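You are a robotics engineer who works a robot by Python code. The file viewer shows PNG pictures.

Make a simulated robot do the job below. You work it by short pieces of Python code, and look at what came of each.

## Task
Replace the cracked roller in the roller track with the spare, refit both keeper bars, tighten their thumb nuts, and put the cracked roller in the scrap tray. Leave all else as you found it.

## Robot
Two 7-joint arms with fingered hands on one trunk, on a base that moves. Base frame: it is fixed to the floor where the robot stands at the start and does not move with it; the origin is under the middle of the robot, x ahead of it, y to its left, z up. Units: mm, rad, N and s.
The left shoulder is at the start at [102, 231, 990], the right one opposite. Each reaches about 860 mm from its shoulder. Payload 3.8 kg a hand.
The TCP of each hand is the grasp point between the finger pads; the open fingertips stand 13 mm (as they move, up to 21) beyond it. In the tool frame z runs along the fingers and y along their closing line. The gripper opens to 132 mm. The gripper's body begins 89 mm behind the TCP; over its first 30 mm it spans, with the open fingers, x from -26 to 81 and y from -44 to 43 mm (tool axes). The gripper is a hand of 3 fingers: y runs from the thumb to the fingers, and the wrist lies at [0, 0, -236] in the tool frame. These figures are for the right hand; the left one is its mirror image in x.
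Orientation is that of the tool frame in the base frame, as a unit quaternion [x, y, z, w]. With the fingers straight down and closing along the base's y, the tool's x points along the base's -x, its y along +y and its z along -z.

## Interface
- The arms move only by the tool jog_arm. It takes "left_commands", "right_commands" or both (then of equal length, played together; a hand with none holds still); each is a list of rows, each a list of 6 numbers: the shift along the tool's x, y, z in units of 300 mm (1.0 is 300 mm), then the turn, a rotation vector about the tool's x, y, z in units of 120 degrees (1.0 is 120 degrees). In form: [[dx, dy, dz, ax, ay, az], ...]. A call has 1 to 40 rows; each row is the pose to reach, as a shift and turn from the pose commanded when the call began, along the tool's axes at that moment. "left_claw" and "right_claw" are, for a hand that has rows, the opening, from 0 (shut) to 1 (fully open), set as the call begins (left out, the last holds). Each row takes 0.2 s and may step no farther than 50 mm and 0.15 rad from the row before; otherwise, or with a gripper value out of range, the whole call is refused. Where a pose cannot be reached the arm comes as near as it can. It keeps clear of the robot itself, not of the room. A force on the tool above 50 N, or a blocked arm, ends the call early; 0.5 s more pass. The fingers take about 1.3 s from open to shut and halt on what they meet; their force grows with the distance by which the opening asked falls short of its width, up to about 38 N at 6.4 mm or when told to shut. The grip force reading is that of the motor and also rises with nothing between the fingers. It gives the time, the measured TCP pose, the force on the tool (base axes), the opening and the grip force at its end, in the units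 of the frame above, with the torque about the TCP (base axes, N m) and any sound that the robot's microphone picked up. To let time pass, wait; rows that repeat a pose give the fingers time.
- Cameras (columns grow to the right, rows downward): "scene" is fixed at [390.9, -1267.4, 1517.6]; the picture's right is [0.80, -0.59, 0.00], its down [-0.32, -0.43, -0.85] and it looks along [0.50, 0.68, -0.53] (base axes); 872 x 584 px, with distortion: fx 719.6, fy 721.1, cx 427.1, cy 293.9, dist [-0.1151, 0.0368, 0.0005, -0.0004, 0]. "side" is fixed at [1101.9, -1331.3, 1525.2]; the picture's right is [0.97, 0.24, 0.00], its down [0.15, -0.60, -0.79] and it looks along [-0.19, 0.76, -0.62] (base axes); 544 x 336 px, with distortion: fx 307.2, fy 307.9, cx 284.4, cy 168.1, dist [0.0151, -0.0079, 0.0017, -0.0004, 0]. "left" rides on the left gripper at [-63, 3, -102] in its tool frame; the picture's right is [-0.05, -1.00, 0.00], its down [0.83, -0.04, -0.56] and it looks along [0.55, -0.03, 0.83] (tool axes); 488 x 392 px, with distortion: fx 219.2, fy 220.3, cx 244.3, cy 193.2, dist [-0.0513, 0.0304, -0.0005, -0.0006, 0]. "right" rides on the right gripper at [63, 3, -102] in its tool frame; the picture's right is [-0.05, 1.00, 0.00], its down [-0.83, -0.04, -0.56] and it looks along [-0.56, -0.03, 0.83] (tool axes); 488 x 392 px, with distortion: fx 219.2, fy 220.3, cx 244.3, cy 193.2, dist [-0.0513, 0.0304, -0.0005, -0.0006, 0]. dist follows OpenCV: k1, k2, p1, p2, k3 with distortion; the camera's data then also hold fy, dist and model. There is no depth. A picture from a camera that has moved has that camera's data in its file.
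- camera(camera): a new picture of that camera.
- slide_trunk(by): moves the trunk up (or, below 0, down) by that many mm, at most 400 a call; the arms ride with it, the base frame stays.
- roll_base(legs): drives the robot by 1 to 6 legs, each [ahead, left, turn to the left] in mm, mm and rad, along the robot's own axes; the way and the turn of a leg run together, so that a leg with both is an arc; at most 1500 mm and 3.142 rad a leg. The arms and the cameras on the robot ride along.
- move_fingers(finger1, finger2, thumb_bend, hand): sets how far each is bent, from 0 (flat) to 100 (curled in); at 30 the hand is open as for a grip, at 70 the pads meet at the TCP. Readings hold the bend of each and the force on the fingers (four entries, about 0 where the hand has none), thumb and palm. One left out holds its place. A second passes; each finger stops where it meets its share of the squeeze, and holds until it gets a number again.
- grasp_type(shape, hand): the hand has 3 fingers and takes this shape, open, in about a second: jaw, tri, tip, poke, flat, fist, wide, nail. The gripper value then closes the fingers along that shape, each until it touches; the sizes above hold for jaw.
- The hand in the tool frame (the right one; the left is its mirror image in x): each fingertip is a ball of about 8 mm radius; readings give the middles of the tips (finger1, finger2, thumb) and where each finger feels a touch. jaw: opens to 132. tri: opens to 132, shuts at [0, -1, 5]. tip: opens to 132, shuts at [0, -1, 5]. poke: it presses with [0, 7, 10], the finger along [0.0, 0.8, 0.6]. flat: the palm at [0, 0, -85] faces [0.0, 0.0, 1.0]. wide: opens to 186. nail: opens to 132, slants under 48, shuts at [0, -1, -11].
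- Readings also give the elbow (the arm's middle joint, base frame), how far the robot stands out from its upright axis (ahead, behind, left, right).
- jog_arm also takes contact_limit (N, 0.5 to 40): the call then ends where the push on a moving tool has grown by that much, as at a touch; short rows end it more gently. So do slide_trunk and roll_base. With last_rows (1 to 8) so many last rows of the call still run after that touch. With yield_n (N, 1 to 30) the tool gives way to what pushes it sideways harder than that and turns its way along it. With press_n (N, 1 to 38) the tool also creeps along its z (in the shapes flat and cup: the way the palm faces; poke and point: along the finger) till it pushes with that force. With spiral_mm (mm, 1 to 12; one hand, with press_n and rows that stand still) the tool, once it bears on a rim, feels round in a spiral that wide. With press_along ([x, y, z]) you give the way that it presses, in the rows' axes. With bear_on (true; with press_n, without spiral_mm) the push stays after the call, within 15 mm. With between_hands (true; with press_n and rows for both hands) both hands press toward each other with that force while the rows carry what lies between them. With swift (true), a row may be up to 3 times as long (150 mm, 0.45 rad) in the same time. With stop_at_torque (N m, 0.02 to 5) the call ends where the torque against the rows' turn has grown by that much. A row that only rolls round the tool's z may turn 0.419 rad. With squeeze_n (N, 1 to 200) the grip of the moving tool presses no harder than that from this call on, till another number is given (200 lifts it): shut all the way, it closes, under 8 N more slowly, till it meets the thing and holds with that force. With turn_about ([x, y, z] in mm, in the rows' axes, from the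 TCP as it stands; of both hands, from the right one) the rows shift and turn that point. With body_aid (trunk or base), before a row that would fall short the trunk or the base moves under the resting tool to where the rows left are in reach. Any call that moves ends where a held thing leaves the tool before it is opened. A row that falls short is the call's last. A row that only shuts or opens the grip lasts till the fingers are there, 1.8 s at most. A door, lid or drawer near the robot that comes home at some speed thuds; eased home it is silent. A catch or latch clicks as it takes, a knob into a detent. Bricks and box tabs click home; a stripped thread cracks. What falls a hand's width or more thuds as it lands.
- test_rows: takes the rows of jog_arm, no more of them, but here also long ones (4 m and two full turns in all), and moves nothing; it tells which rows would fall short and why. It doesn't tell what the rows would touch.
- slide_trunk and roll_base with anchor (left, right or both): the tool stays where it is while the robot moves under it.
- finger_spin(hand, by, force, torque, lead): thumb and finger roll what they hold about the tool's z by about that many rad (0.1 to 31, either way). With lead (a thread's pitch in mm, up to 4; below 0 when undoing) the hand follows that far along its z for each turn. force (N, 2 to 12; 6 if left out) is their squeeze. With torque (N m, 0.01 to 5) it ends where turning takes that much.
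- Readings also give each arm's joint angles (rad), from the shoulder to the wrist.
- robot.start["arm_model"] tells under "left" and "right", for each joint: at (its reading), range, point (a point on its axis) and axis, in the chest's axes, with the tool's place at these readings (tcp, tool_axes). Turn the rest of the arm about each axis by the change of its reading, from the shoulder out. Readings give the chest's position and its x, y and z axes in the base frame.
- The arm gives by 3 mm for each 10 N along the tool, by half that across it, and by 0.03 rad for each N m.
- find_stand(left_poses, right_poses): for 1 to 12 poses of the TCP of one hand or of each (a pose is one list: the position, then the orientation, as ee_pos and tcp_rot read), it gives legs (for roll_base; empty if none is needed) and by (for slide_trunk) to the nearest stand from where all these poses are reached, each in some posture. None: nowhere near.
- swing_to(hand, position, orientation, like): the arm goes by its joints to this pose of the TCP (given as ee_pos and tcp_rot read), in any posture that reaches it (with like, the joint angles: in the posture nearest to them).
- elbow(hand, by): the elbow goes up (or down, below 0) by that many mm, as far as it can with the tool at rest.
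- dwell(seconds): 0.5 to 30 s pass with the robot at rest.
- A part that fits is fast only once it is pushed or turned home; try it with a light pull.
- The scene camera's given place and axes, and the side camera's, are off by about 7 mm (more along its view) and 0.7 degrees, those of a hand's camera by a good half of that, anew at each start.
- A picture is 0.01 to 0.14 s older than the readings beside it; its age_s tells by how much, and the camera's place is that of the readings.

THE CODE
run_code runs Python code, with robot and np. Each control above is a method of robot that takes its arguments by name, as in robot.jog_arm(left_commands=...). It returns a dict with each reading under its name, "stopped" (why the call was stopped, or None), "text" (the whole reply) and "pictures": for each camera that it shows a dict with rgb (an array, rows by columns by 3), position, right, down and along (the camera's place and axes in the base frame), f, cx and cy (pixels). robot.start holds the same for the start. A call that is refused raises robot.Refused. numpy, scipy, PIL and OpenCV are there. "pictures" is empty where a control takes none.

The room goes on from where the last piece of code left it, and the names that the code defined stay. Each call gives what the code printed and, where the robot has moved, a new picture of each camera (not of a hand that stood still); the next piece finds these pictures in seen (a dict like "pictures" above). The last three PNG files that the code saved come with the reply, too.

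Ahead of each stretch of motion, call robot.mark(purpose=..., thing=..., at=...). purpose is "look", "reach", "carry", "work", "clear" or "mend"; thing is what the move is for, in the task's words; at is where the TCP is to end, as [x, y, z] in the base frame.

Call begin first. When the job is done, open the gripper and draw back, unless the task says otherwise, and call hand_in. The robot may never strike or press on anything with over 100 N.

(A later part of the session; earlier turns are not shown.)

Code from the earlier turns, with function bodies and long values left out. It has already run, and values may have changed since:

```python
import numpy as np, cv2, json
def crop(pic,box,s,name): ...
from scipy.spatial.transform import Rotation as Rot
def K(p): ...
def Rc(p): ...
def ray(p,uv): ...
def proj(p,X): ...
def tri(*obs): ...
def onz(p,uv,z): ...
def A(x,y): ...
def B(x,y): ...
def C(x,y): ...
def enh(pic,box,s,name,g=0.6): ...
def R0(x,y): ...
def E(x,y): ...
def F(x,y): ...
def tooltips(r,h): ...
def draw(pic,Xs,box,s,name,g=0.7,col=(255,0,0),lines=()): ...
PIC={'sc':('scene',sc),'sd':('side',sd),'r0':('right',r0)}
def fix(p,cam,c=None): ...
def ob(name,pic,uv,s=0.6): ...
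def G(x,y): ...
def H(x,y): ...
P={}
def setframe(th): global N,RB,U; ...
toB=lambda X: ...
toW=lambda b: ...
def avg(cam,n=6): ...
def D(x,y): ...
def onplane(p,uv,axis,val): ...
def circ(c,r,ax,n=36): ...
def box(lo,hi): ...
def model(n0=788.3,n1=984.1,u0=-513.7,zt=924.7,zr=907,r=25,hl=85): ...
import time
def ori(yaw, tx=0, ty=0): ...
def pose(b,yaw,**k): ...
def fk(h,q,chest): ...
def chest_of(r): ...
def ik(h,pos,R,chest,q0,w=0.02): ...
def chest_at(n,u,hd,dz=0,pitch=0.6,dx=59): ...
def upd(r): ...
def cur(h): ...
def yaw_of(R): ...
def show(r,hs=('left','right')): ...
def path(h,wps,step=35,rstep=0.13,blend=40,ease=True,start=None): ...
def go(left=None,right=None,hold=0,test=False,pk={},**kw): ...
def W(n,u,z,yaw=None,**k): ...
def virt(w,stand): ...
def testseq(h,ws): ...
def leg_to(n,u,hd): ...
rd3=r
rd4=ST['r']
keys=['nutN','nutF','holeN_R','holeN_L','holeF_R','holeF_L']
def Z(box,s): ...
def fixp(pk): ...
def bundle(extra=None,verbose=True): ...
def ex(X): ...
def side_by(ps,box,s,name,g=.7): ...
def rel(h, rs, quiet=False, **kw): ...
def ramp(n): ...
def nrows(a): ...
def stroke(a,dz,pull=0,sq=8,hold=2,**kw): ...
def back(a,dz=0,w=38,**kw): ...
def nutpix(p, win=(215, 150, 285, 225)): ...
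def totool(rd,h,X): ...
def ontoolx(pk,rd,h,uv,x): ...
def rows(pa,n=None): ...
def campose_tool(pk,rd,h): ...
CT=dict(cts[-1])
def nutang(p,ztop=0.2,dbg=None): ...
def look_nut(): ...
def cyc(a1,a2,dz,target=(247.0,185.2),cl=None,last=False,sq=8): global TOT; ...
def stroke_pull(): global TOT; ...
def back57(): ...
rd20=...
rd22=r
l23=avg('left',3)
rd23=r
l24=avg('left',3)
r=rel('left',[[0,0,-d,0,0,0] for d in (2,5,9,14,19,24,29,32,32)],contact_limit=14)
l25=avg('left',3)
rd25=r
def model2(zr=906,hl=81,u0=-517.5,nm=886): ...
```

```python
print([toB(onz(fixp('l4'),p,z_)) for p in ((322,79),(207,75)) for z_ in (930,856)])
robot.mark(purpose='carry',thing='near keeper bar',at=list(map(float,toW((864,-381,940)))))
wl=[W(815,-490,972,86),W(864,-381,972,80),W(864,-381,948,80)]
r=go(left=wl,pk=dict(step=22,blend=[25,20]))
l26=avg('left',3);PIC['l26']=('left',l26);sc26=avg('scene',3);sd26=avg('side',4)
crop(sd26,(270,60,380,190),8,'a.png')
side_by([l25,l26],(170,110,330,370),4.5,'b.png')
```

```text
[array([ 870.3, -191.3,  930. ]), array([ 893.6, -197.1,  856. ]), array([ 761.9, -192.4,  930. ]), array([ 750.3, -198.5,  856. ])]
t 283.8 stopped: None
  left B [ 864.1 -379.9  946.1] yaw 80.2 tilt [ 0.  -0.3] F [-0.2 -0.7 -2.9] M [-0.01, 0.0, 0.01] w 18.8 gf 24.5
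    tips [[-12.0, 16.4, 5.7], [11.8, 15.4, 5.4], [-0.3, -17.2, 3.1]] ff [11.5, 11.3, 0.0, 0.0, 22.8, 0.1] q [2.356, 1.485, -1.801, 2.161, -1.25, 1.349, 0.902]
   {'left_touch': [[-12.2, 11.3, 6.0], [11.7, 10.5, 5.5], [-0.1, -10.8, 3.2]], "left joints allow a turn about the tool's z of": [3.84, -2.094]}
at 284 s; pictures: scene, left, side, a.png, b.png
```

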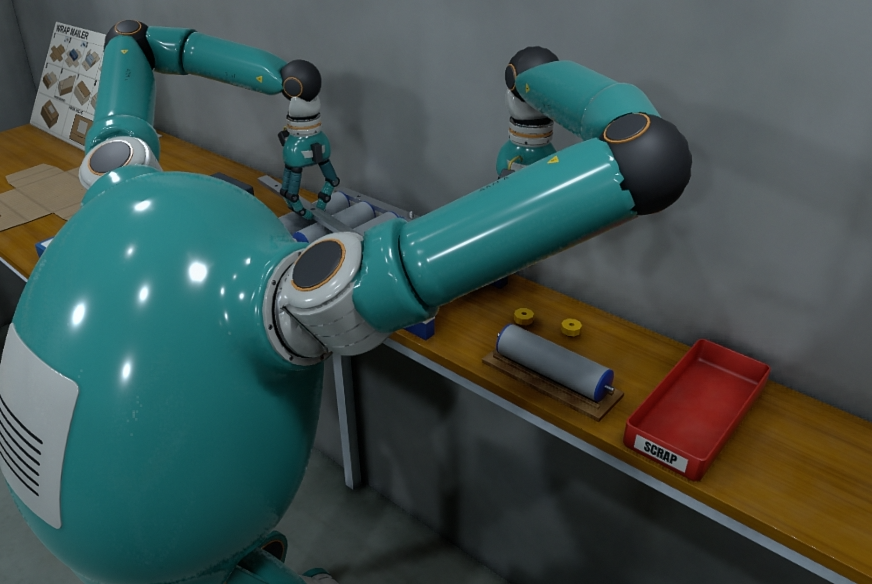

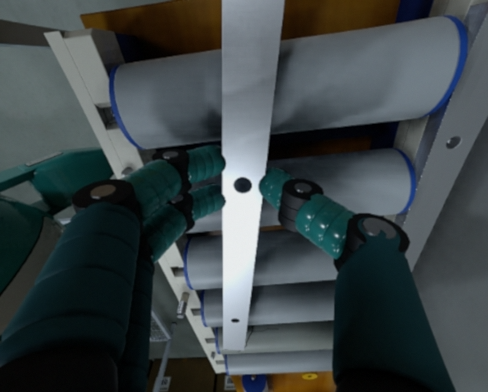

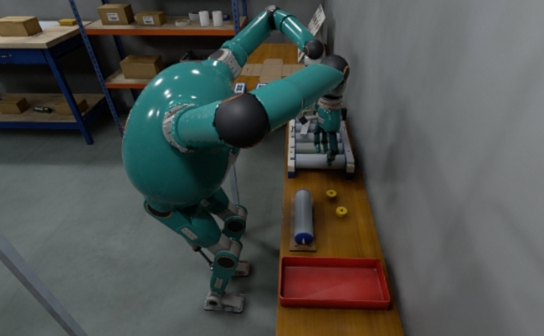

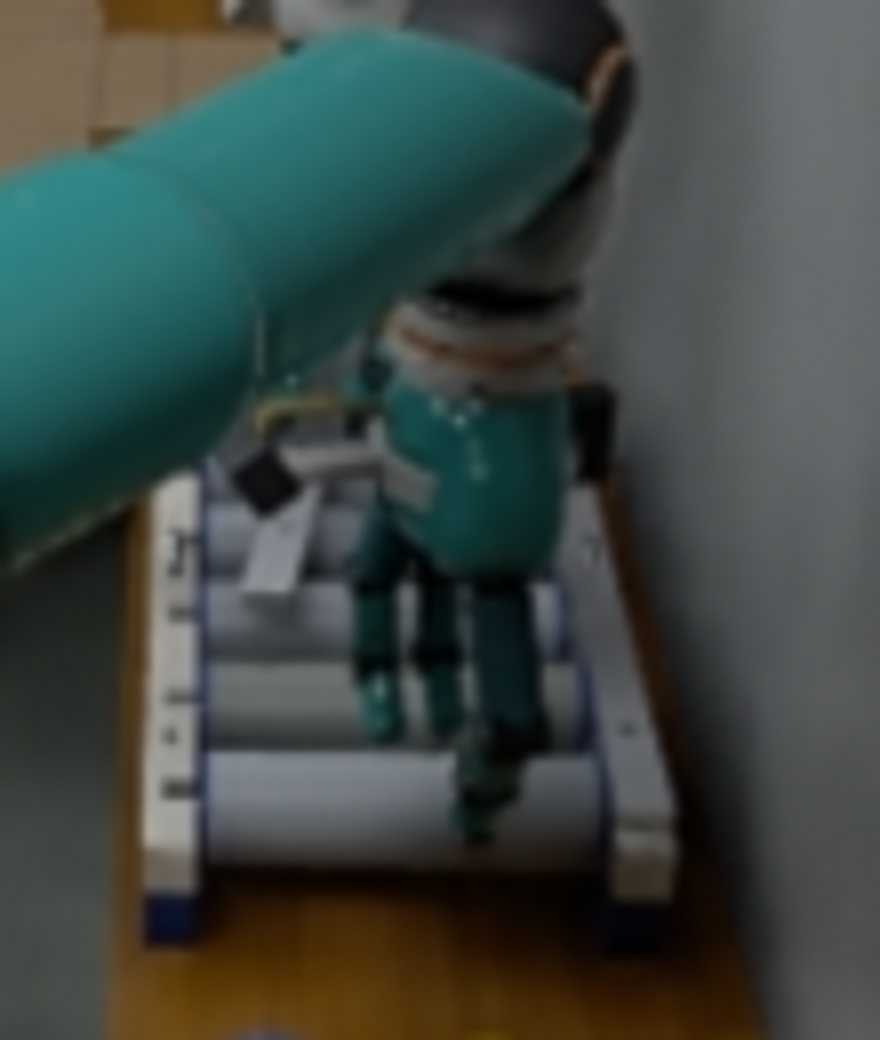

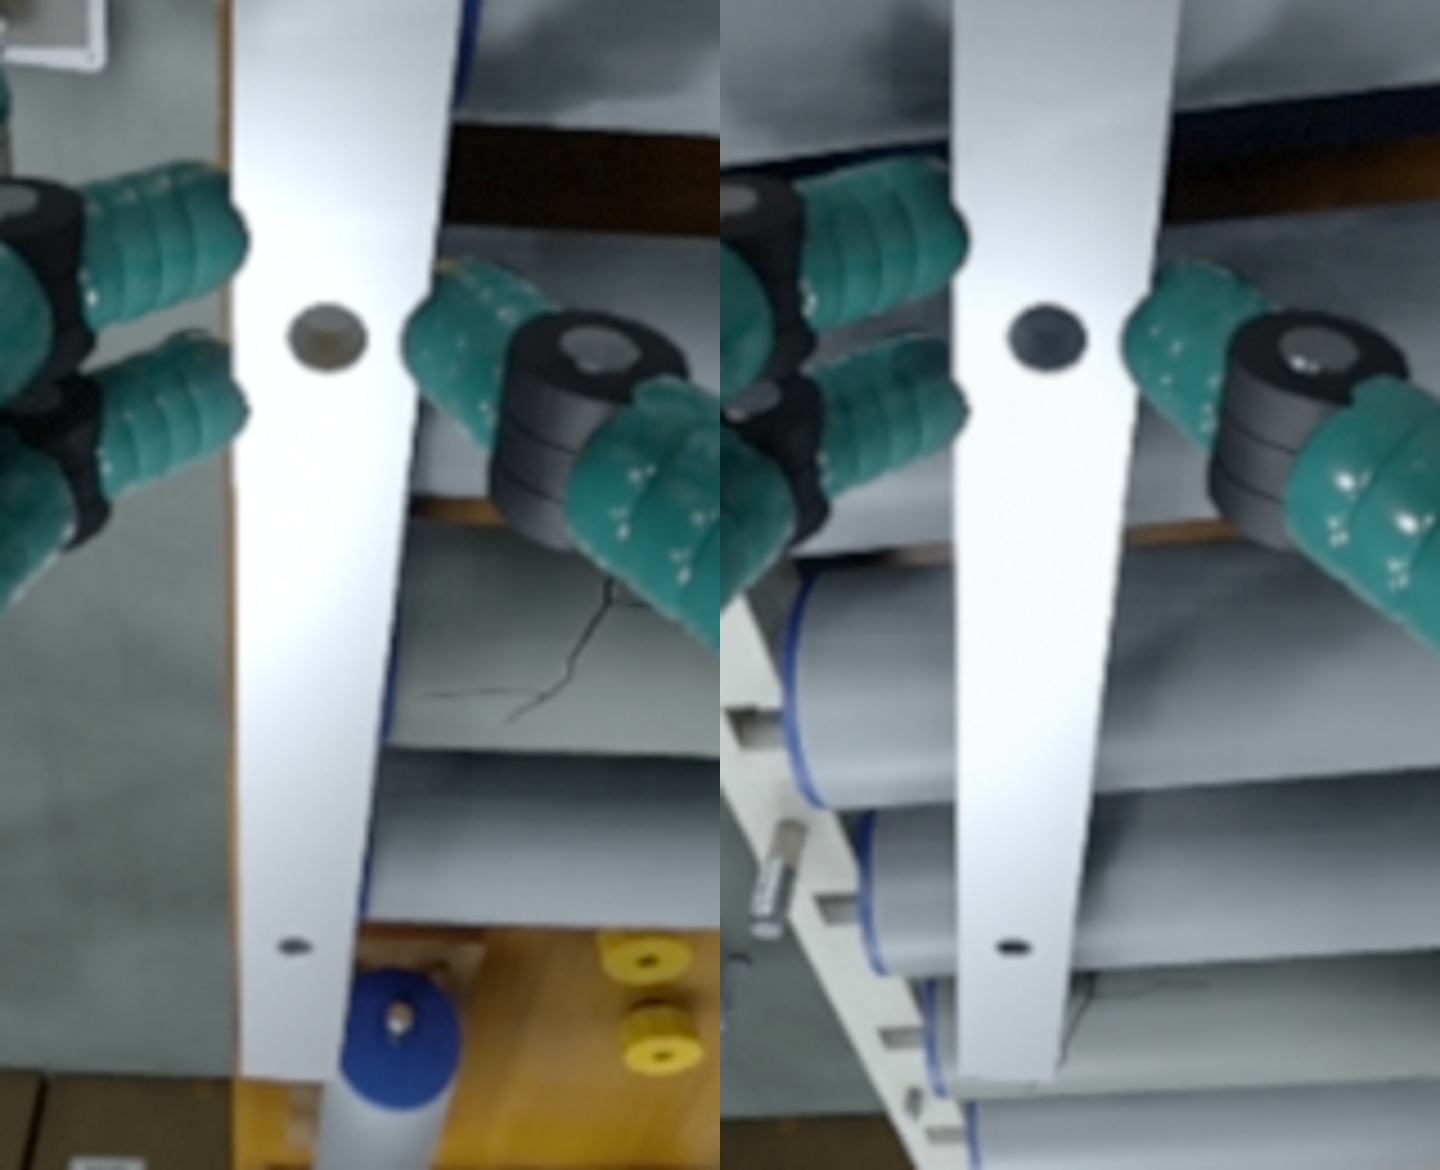

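```python
r=rel('left',[[0,0,d,0,0,0] for d in (2.5,4.5,6,7,8,9,10,11,12)],contact_limit=2.5)
l27=avg('left',3);PARK=(toB(cur('left')[0]),yaw_of(cur('left')[1])[0]);print(PARK)
if r['stopped']:
    robot.mark(purpose='clear',thing='near keeper bar',at=list(map(float,toW(PARK[0]+[0,0,30]))))
    r=rel('left',[[0]*6],left_claw=34/132)
    l28=avg('left',3);rd28=r
    side_by([l27,l28],(170,110,330,370),4.5,'b.png')
```

```text
t 285.2 stopped: stopped in row 5 (left hand): the force on the tool changed by as much as was asked; the commanded pose now lies on the row's line, as far along as the tool got
  left B [ 864.6 -379.9  941. ] yaw 80.2 tilt [ 0.  -0.3] F [-0.2  0.1 -2.1] M [0.01, -0.0, -0.01] w 18.3 gf 24.8
    tips [[-12.0, 16.4, 5.7], [11.8, 15.4, 5.4], [0.6, -17.5, 4.3]] ff [11.7, 11.5, 0.1, 0.0, 23.0, 0.0] q [2.346, 1.482, -1.803, 2.162, -1.257, 1.342, 0.906]
   {'left_touch': [[-11.5, 11.3, 5.1], [12.1, 10.9, 5.5], [-0.3, -10.8, 4.4]], "left joints allow a turn about the tool's z of": [3.84, -2.094], 'stopped in row 5 (left hand)': "the force on the tool changed by as much as was asked; the commanded pose now lies on the row's line, as far along as the tool got"}
   (array([ 864.6, -379.9,  941. ]), np.float64(80.20469797937807))
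t 286.5 stopped: None
  left B [ 864.6 -379.8  941. ] yaw 80.2 tilt [ 0.  -0.3] F [-0.4 -0.4  0.9] M [-0.01, 0.01, -0.01] w 33.4 gf 0.1
    tips [[-11.8, 23.4, 5.0], [12.2, 24.2, 4.2], [-0.5, -26.8, 3.6]] ff [0.0, 0.0, 0.1, 0.1, 0.1, 0.0] q [2.346, 1.482, -1.803, 2.162, -1.258, 1.342, 0.906]
   {'left_mean force': [-0.32, -0.19, -0.36], 'right_mean force': [0.07, 0.14, 0.03], "left joints allow a turn about the tool's z of": [3.84, -2.094]}
at 287 s; pictures: scene, left, side, b.png
```

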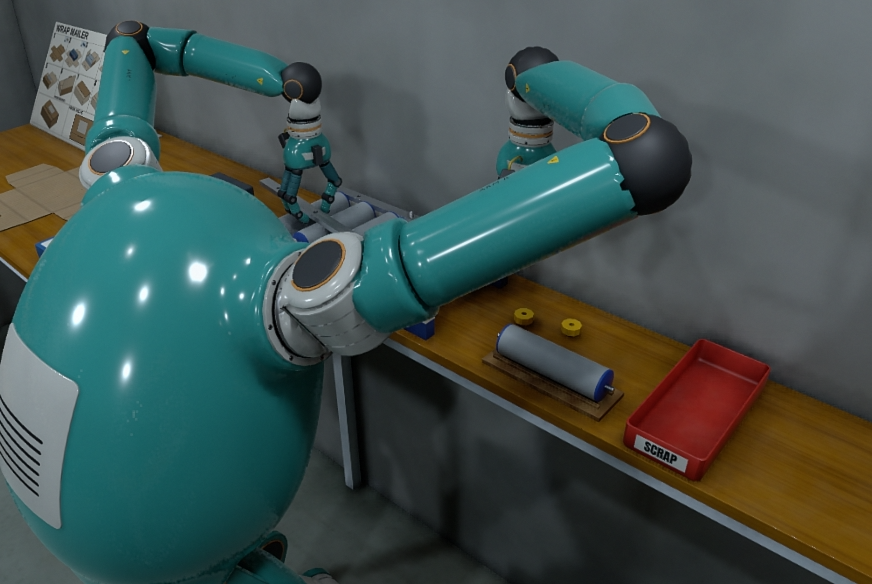

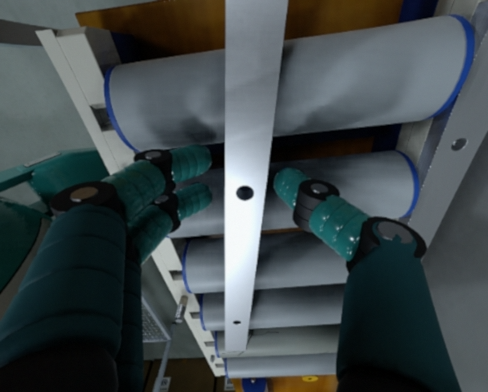

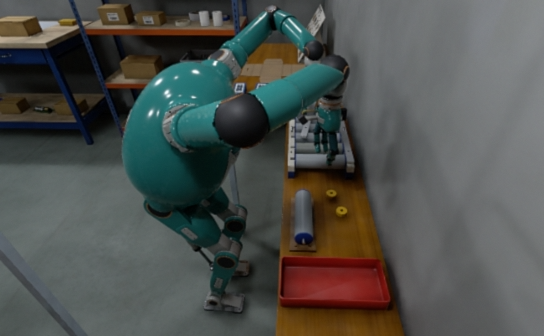

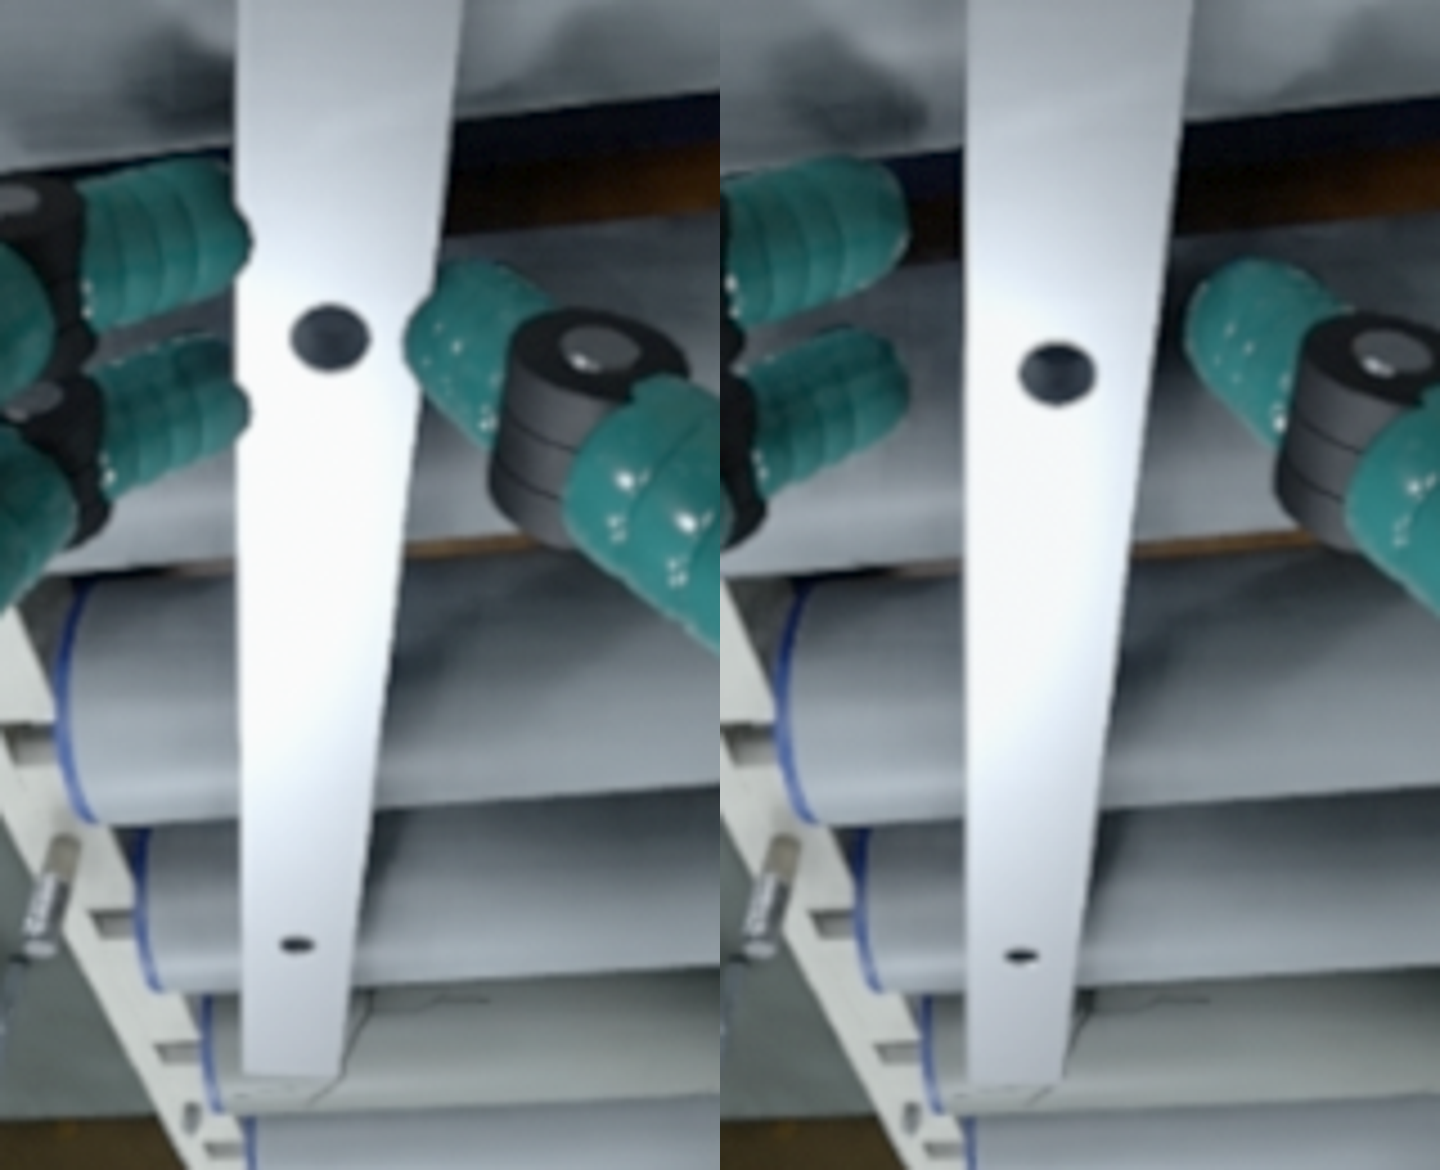

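```python
def darkpix(p,uv,rad=11):
    L=p['rgb'].astype(float).sum(-1);yy,xx=np.mgrid[:L.shape[0],:L.shape[1]];cx,cy=uv
    for _ in range(8):
        d=np.hypot(xx-cx,yy-cy);bg=np.percentile(L[(d>rad)&(d<rad+2)],60);lo=np.percentile(L[d<rad],10)
        w=np.clip(((bg-L)/(bg-lo)-.25)/.5,0,1)*(d<rad);cx,cy=(w*xx).sum()/w.sum(),(w*yy).sum()/w.sum()
    return np.array([cx,cy])
print(darkpix(l27,(243,185)),darkpix(l28,(245,193)),darkpix(seen['left'],(245,193)))
for i in range(3):
    r=robot.camera(camera='left');print(r.get('clock'),darkpix(r['pictures']['left'],(245,193)))
    time.sleep(.5)
```

```text
[243.  184.7] [244.6 192.6] [244.6 192.6]
None [244.6 192.6]
None [244.6 192.6]
None [244.6 192.6]
at 287 s; pictures: none, as the robot has not moved
```

```python
b=toB(cur('left')[0])
r=rel('left',[[0,0,-5,0,0,0],[0,0,-15,0,0,0],[0,0,-28,0,0,0]],quiet=True)
l29=avg('left',3);PIC['l29']=('left',l29)
robot.mark(purpose='reach',thing='far keeper bar',at=list(map(float,toW((973.6,-517.7,925.4)))))
wl=[W(b[0],b[1]-10,1000,60),W(885,-470,1005,-10),W(925,-517.7,990,-80,ty=-5),W(955,-517.7,962,-90,ty=-7)]
r=go(left=wl,test=True,pk=dict(rstep=.14,blend=30))
if 'short' not in r['text']:
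    r=go(left=wl,pk=dict(rstep=.14,blend=30))
    r=robot.move_fingers(finger1=55.5,finger2=55.5,thumb_bend=67.5,hand='left');show(r,['left']);print(r['left_bend'])
    l30=avg('left',4);PIC['l30']=('left',l30);rd30=r;r30=avg('right',4);sd30=avg('side',4)
    draw(fixp('l30'),[P[k] for k in keys]+list(tooltips(r,'left')),(60,60,420,360),4,'a.png',lines=box((973,-717.7,918.4),(995,-317.7,926.4)))
```

```text
24 every row is in reach
left fingertips at the last pose, as now bent (base frame): [[1072.0, -306.0, 959.0], [1067.0, -283.0, 959.0], [1020.0, -306.0, 954.0]]
t 293.2 stopped: None
  left B [ 955.4 -516.7  957.7] yaw -89.9 tilt [7.  0.5] F [ 0.2 -0.  -0.2] M [0.03, -0.01, -0.01] w 34.1 gf 0.0
    tips [[-11.8, 25.8, 5.2], [12.7, 25.0, 4.0], [-0.5, -26.8, 3.6]] ff [0.0, 0.0, 0.1, 0.0, 0.0, 0.0] q [2.19, 1.014, -1.489, 1.806, -1.389, 1.454, -1.88]
   {"left joints allow a turn about the tool's z of": [1.047, -5.236]}
   t 294.0 stopped: None
  left B [ 955.4 -516.8  958.1] yaw -89.9 tilt [6.9 0.3] F [ 0.3  0.3 -0.8] M [-0.02, 0.02, 0.02] w 33.1 gf 0.0
    tips [[-12.3, 32.6, 5.1], [12.2, 33.2, 5.4], [0.2, -14.6, 3.4]] ff [0.1, 0.1, 0.0, 0.0, 0.0, 0.0] q [2.19, 1.014, -1.489, 1.806, -1.389, 1.454, -1.876]
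   {'left_mean force': [-0.13, -0.03, 0.3], 'right_mean force': [0.24, 0.32, 0.23]}
   [55.0, 55.0, 67.0]
at 294 s; pictures: scene, left, side, a.png
```

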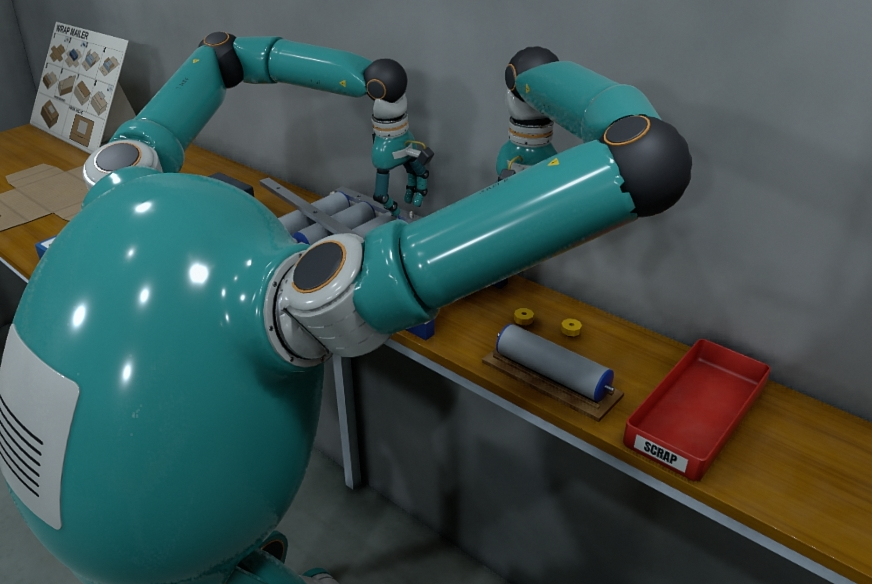

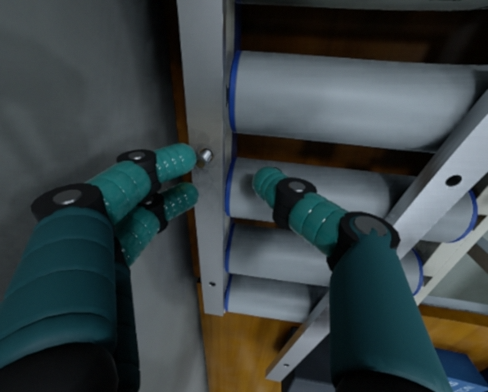

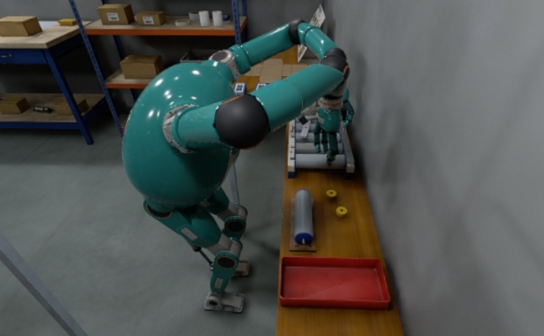

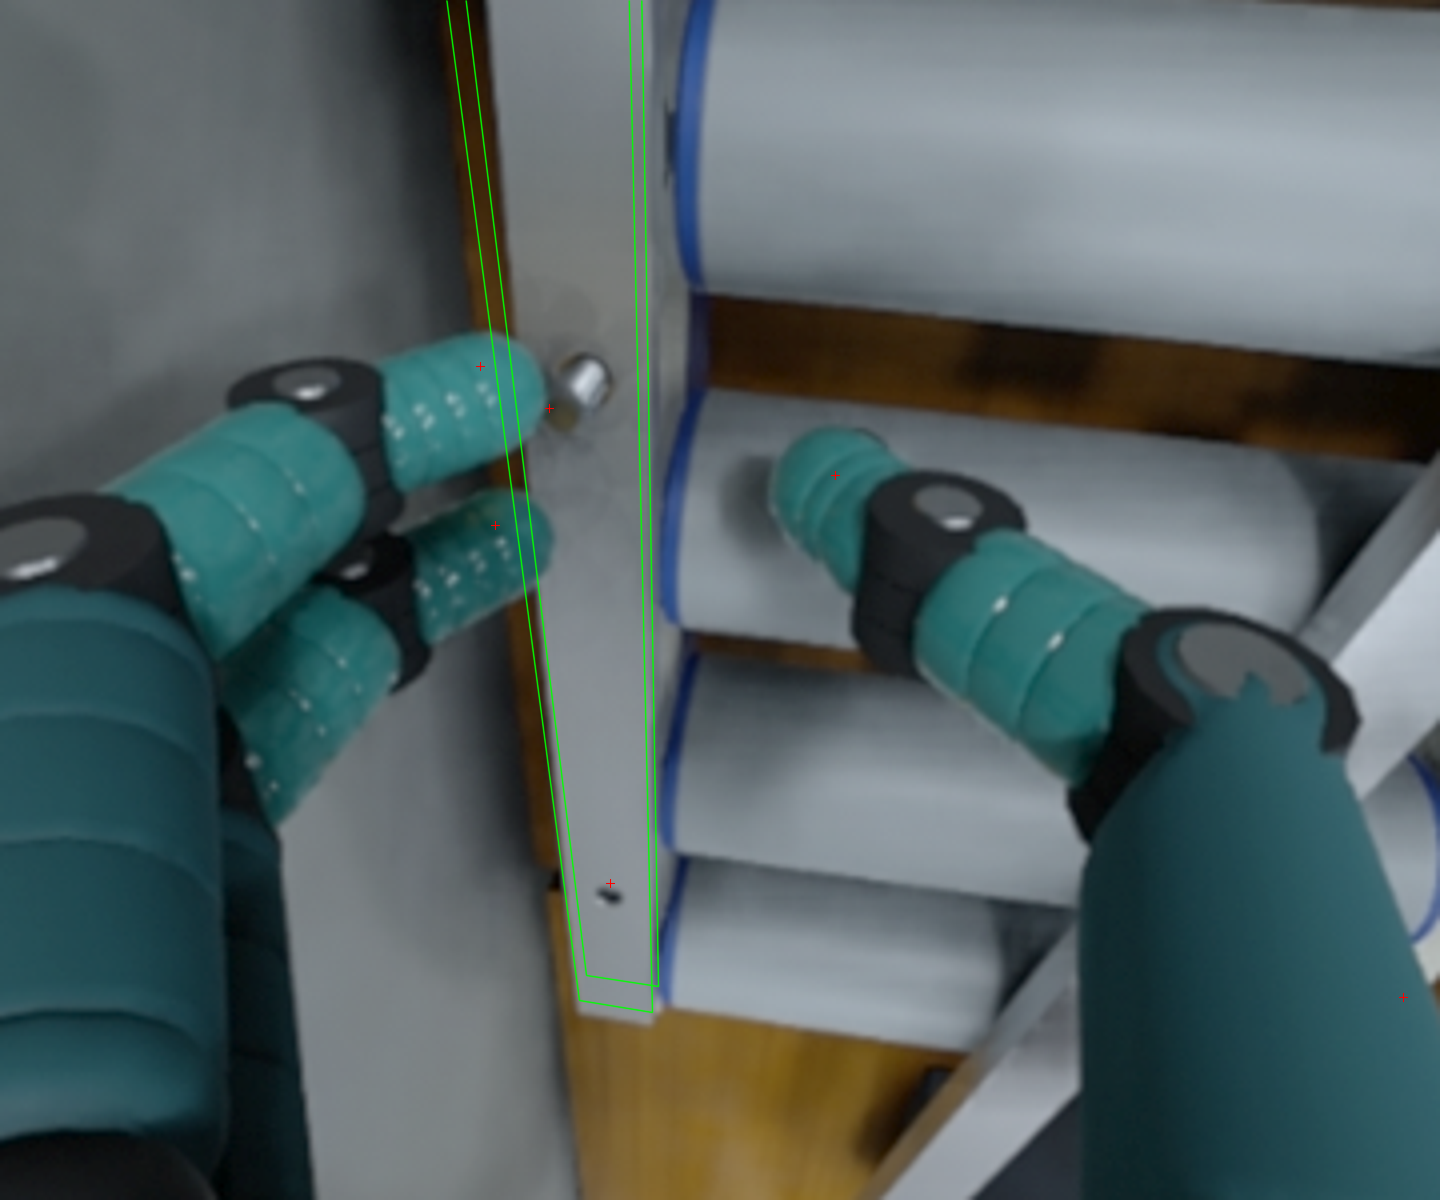

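```python
lp=[('l3',rd3),('l4',rd4),('l20',rd20),('l22',rd22),('l23',rd23),('l25',rd25),('l30',rd30)]
ctl=[campose_tool(pk,rd,'left') for pk,rd in lp]
for c in ctl:print(c['position'],np.round(c['along'],4).tolist(),np.round(c['right'],4).tolist())
CL=dict(ctl[-1])
for k in ('position','right','down','along'):CL[k]=np.mean([c[k] for c in ctl],0)
def viatool(p,rd,h):
    C_=CL if h=='left' else CT;R=Rot.from_quat(rd[h+'_tcp_rot']);q=dict(p)
    q['position']=np.array(rd[h+'_ee_pos'])+R.apply(C_['position'])
    for k in ('right','down','along'):q[k]=R.apply(C_[k])
    return q
print('held bar: centre hole',onz(CL,darkpix(l25,(243,185)),0.4),'end hole',onz(CL,darkpix(l25,(235,320),5),0.4))
q=viatool(l30,rd30,'left');z=Z((60,60),4)
print('left edge',[toB(onz(q,z(*p),926.4)) for p in ((488,2),(510,250),(540,600),(580,1013))])
print('right edge',[toB(onz(q,z(*p),926.4)) for p in ((650,2),(653,1023))],'hole',toB(onz(q,z(609,896),926.4)),'stud',toB(onz(q,z(586,382),926.4)))
draw(q,[P[k] for k in keys]+list(tooltips(rd30,'left')),(130,0,330,330),4.2,'a.png',lines=box((973,-717.7,918.4),(995,-317.7,926.4)))
crop(l30,(160,0,280,200),6,'b.png')
```

```text
[ -60.9    0.6 -101.2] [0.5464, -0.0223, 0.8372] [-0.0488, -0.9988, 0.0053]
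[-58.9   2.1 -98.8] [0.5453, -0.0237, 0.8379] [-0.0484, -0.9988, 0.0033]
[ -60.8    1.8 -100.4] [0.5483, -0.0245, 0.8359] [-0.0518, -0.9986, 0.0046]
[-61.2   1.3 -99.7] [0.5466, -0.0234, 0.837] [-0.0515, -0.9987, 0.0057]
[ -60.6    0.3 -100.9] [0.5487, -0.0225, 0.8357] [-0.0503, -0.9987, 0.0061]
[ -60.5    1.3 -100.8] [0.5485, -0.0225, 0.8359] [-0.0496, -0.9988, 0.0056]
[ -57.7    1.  -100.6] [0.5484, -0.0246, 0.8358] [-0.0512, -0.9987, 0.0042]
held bar: centre hole [ 0.5 -0.3  0.4] end hole [142.3  -0.1   0.4]
left edge [array([ 995. , -570.9,  926.4]), array([ 994.9, -537.7,  926.4]), array([ 995.2, -469.6,  926.4]), array([ 995.5, -314. ,  926.4])]
right edge [array([ 972.7, -572. ,  926.4]), array([ 973.3, -315. ,  926.4])] hole [ 984.5 -375.2  926.4] stud [ 983.7 -516.9  926.4]
at 294 s; pictures: a.png, b.png
```

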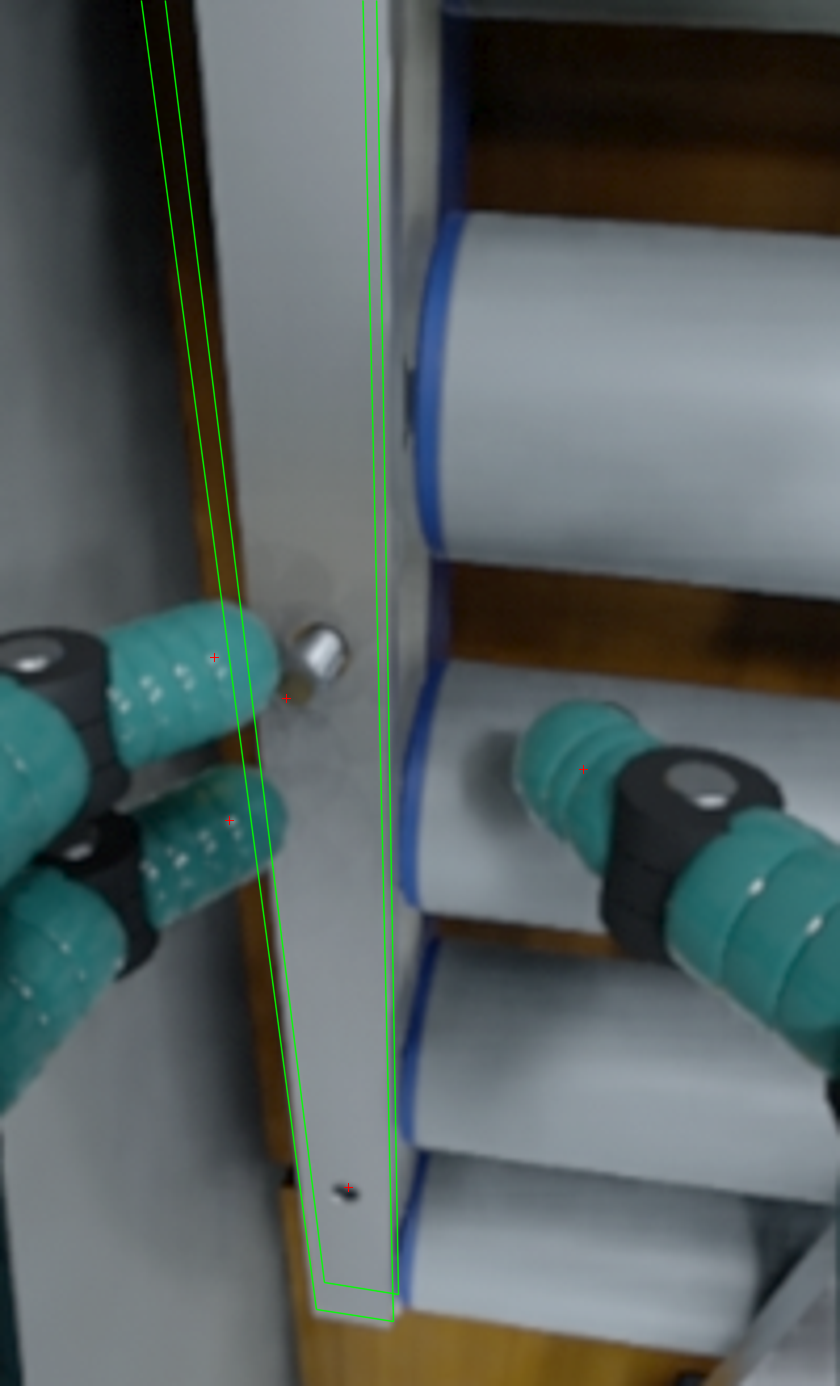

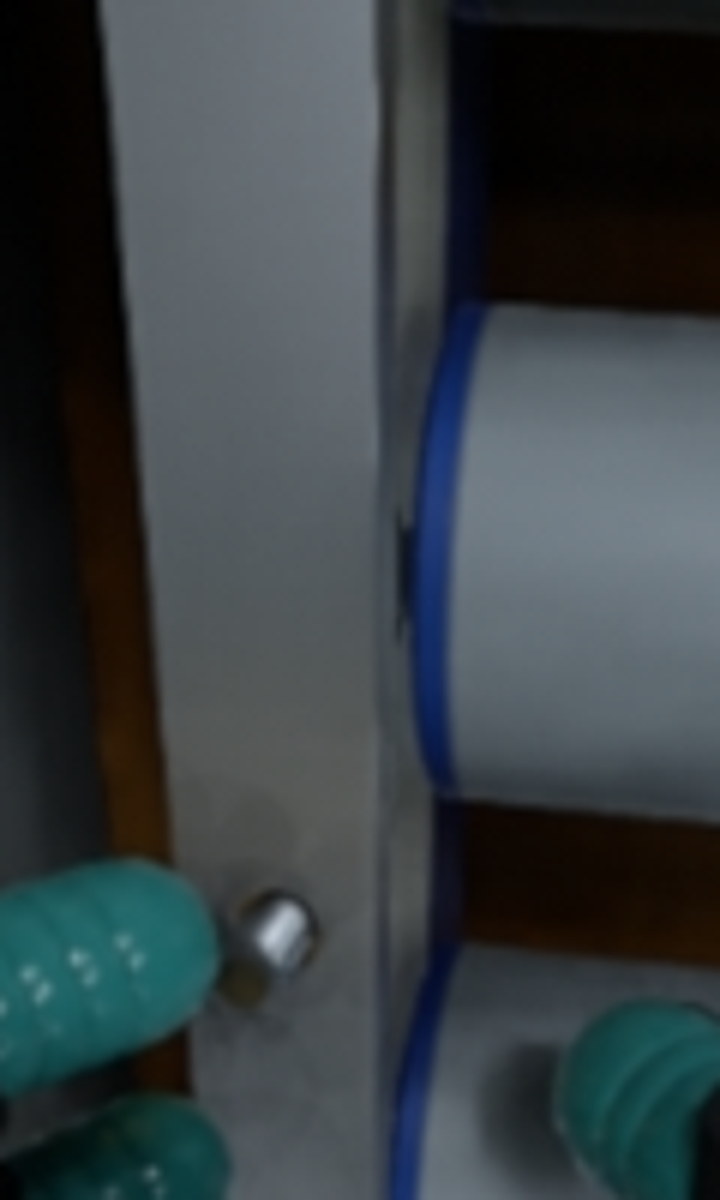

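```python
wl=[W(974,-517.3,956,-90,ty=-7),W(974,-517.3,925.9,-90,ty=-7)]
r=go(left=wl,pk=dict(step=5,blend=8,ease=False),contact_limit=4)
l31=avg('left',3);rd31=r;q=viatool(l31,r,'left')
draw(q,[P[k] for k in keys]+list(tooltips(r,'left')),(130,100,330,360),4.5,'a.png',lines=[toW([[n,u,926.4] for u in np.linspace(-600,-317.7,30)]) for n in (973,995)])
```

```text
t 296.4 stopped: None
  left B [ 975.  -517.4  927.4] yaw -90.0 tilt [ 6.9 -0.3] F [-0.1  0.1 -0.1] M [-0.0, -0.01, 0.0] w 33.1 gf 0.0
    tips [[-12.3, 32.6, 5.1], [12.2, 33.2, 5.4], [0.2, -14.6, 3.4]] ff [0.1, 0.0, 0.1, 0.0, 0.0, 0.0] q [2.126, 0.983, -1.503, 1.742, -1.44, 1.407, -1.92]
   {"left joints allow a turn about the tool's z of": [1.047, -4.887]}
at 296 s; pictures: scene, left, side, a.png
```

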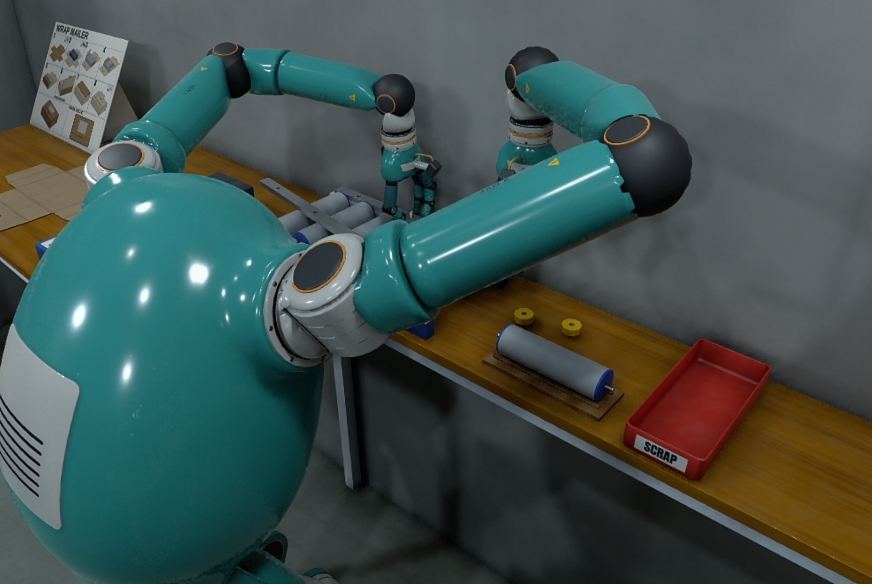

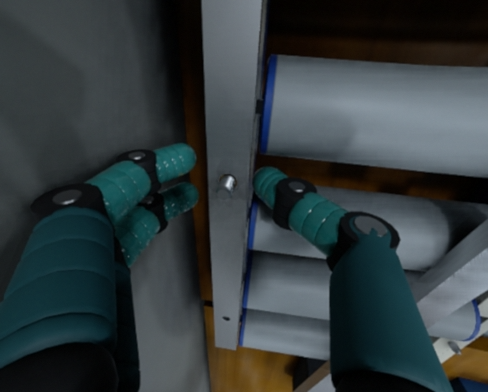

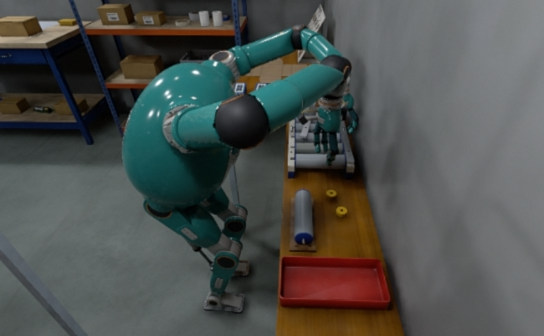

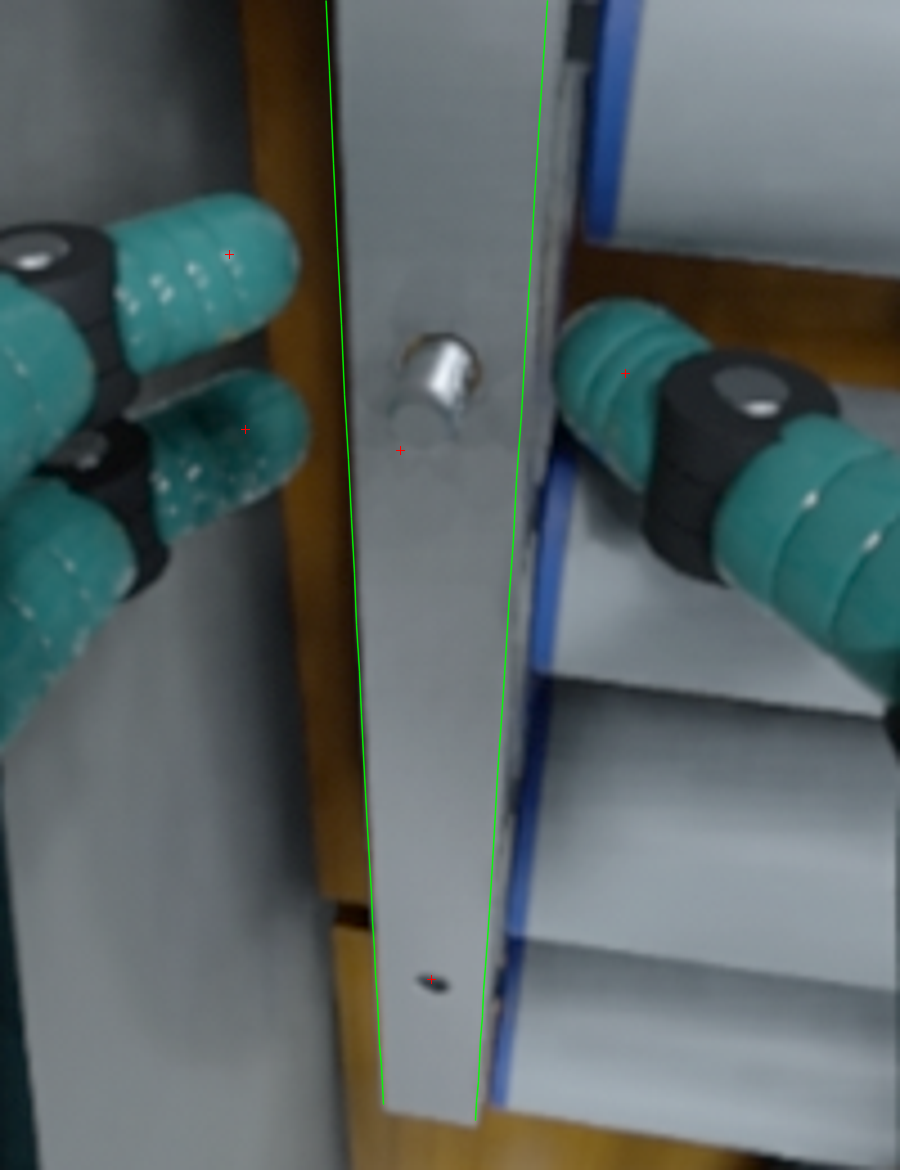

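```python
def barpose(c,e,L=140.3,pitch=0):
    # level bar: depth at which the two holes lie L apart
    f=lambda zz:np.linalg.norm(onz(CL,e,zz+pitch*L)-onz(CL,c,zz))-L
    from scipy.optimize import brentq
    zz=brentq(f,-40,120);return onz(CL,c,zz),onz(CL,e,zz+pitch*L)
print('near held',barpose(darkpix(l25,(243,185)),darkpix(l25,(235,320),5)))
z=Z((130,100),4.5);print('far',barpose(z(442,371),z(433,983)),barpose(z(442,371),z(433,983),pitch=.005))
for zz in (-2,0,2):
    print(zz,'near w',onz(CL,Z((170,110),4.5)(953-720,150),zz)[1],onz(CL,Z((170,110),4.5)(1167-720,150),zz)[1],'far',onz(CL,z(346,200),zz-1.3)[1],onz(CL,z(541,200),zz+1.3)[1])
```

```text
near held (array([-0.2, -0.3, -0.7]), array([140.1,  -0.1,  -0.7]))
far (array([-0.7,  7.5,  0.4]), array([139.6,   8.2,   0.4])) (array([-1.3,  7.4, -0.6]), array([139. ,   8.2,   0.1]))
-2 near w 10.576326625358316 -11.646442068996183 far 17.361816306151308 -2.8055801589296685
0 near w 10.766739243766404 -11.907838169457236 far 17.694581503778664 -2.8861686637452486
2 near w 10.95715186217449 -12.16923426991829 far 18.027346701406024 -2.9667571685608287
at 296 s; pictures: none, as the robot has not moved
```

```python
r=robot.move_fingers(finger1=72,finger2=72,thumb_bend=82,hand='left');show(r,['left']);print(r['left_bend'])
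l32=avg('left',3);rd32=r
side_by([l31,l32],(160,110,320,370),4.5,'a.png')
```

```text
t 297.5 stopped: None
  left B [ 970.2 -518.2  928.1] yaw -90.0 tilt [ 6.8 -0.2] F [-8.9  0.4  1.6] M [0.01, -0.13, -0.02] w 20.5 gf 20.4
    tips [[-11.8, 29.1, 8.0], [13.4, 28.5, 7.9], [-0.4, -2.3, -2.1]] ff [7.8, 7.7, 0.1, 0.1, 25.3, 0.0] q [2.126, 0.984, -1.503, 1.756, -1.438, 1.407, -1.911]
   {'left_mean force': [-5.49, -1.03, 0.63], 'left_touch': [[-11.9, 23.4, 7.1], [13.0, 24.4, 7.1], [-0.8, 2.6, -0.5]], 'right_mean force': [-0.11, 0.03, -0.13]}
   [56.0, 56.0, 70.0]
at 298 s; pictures: scene, left, side, a.png
```

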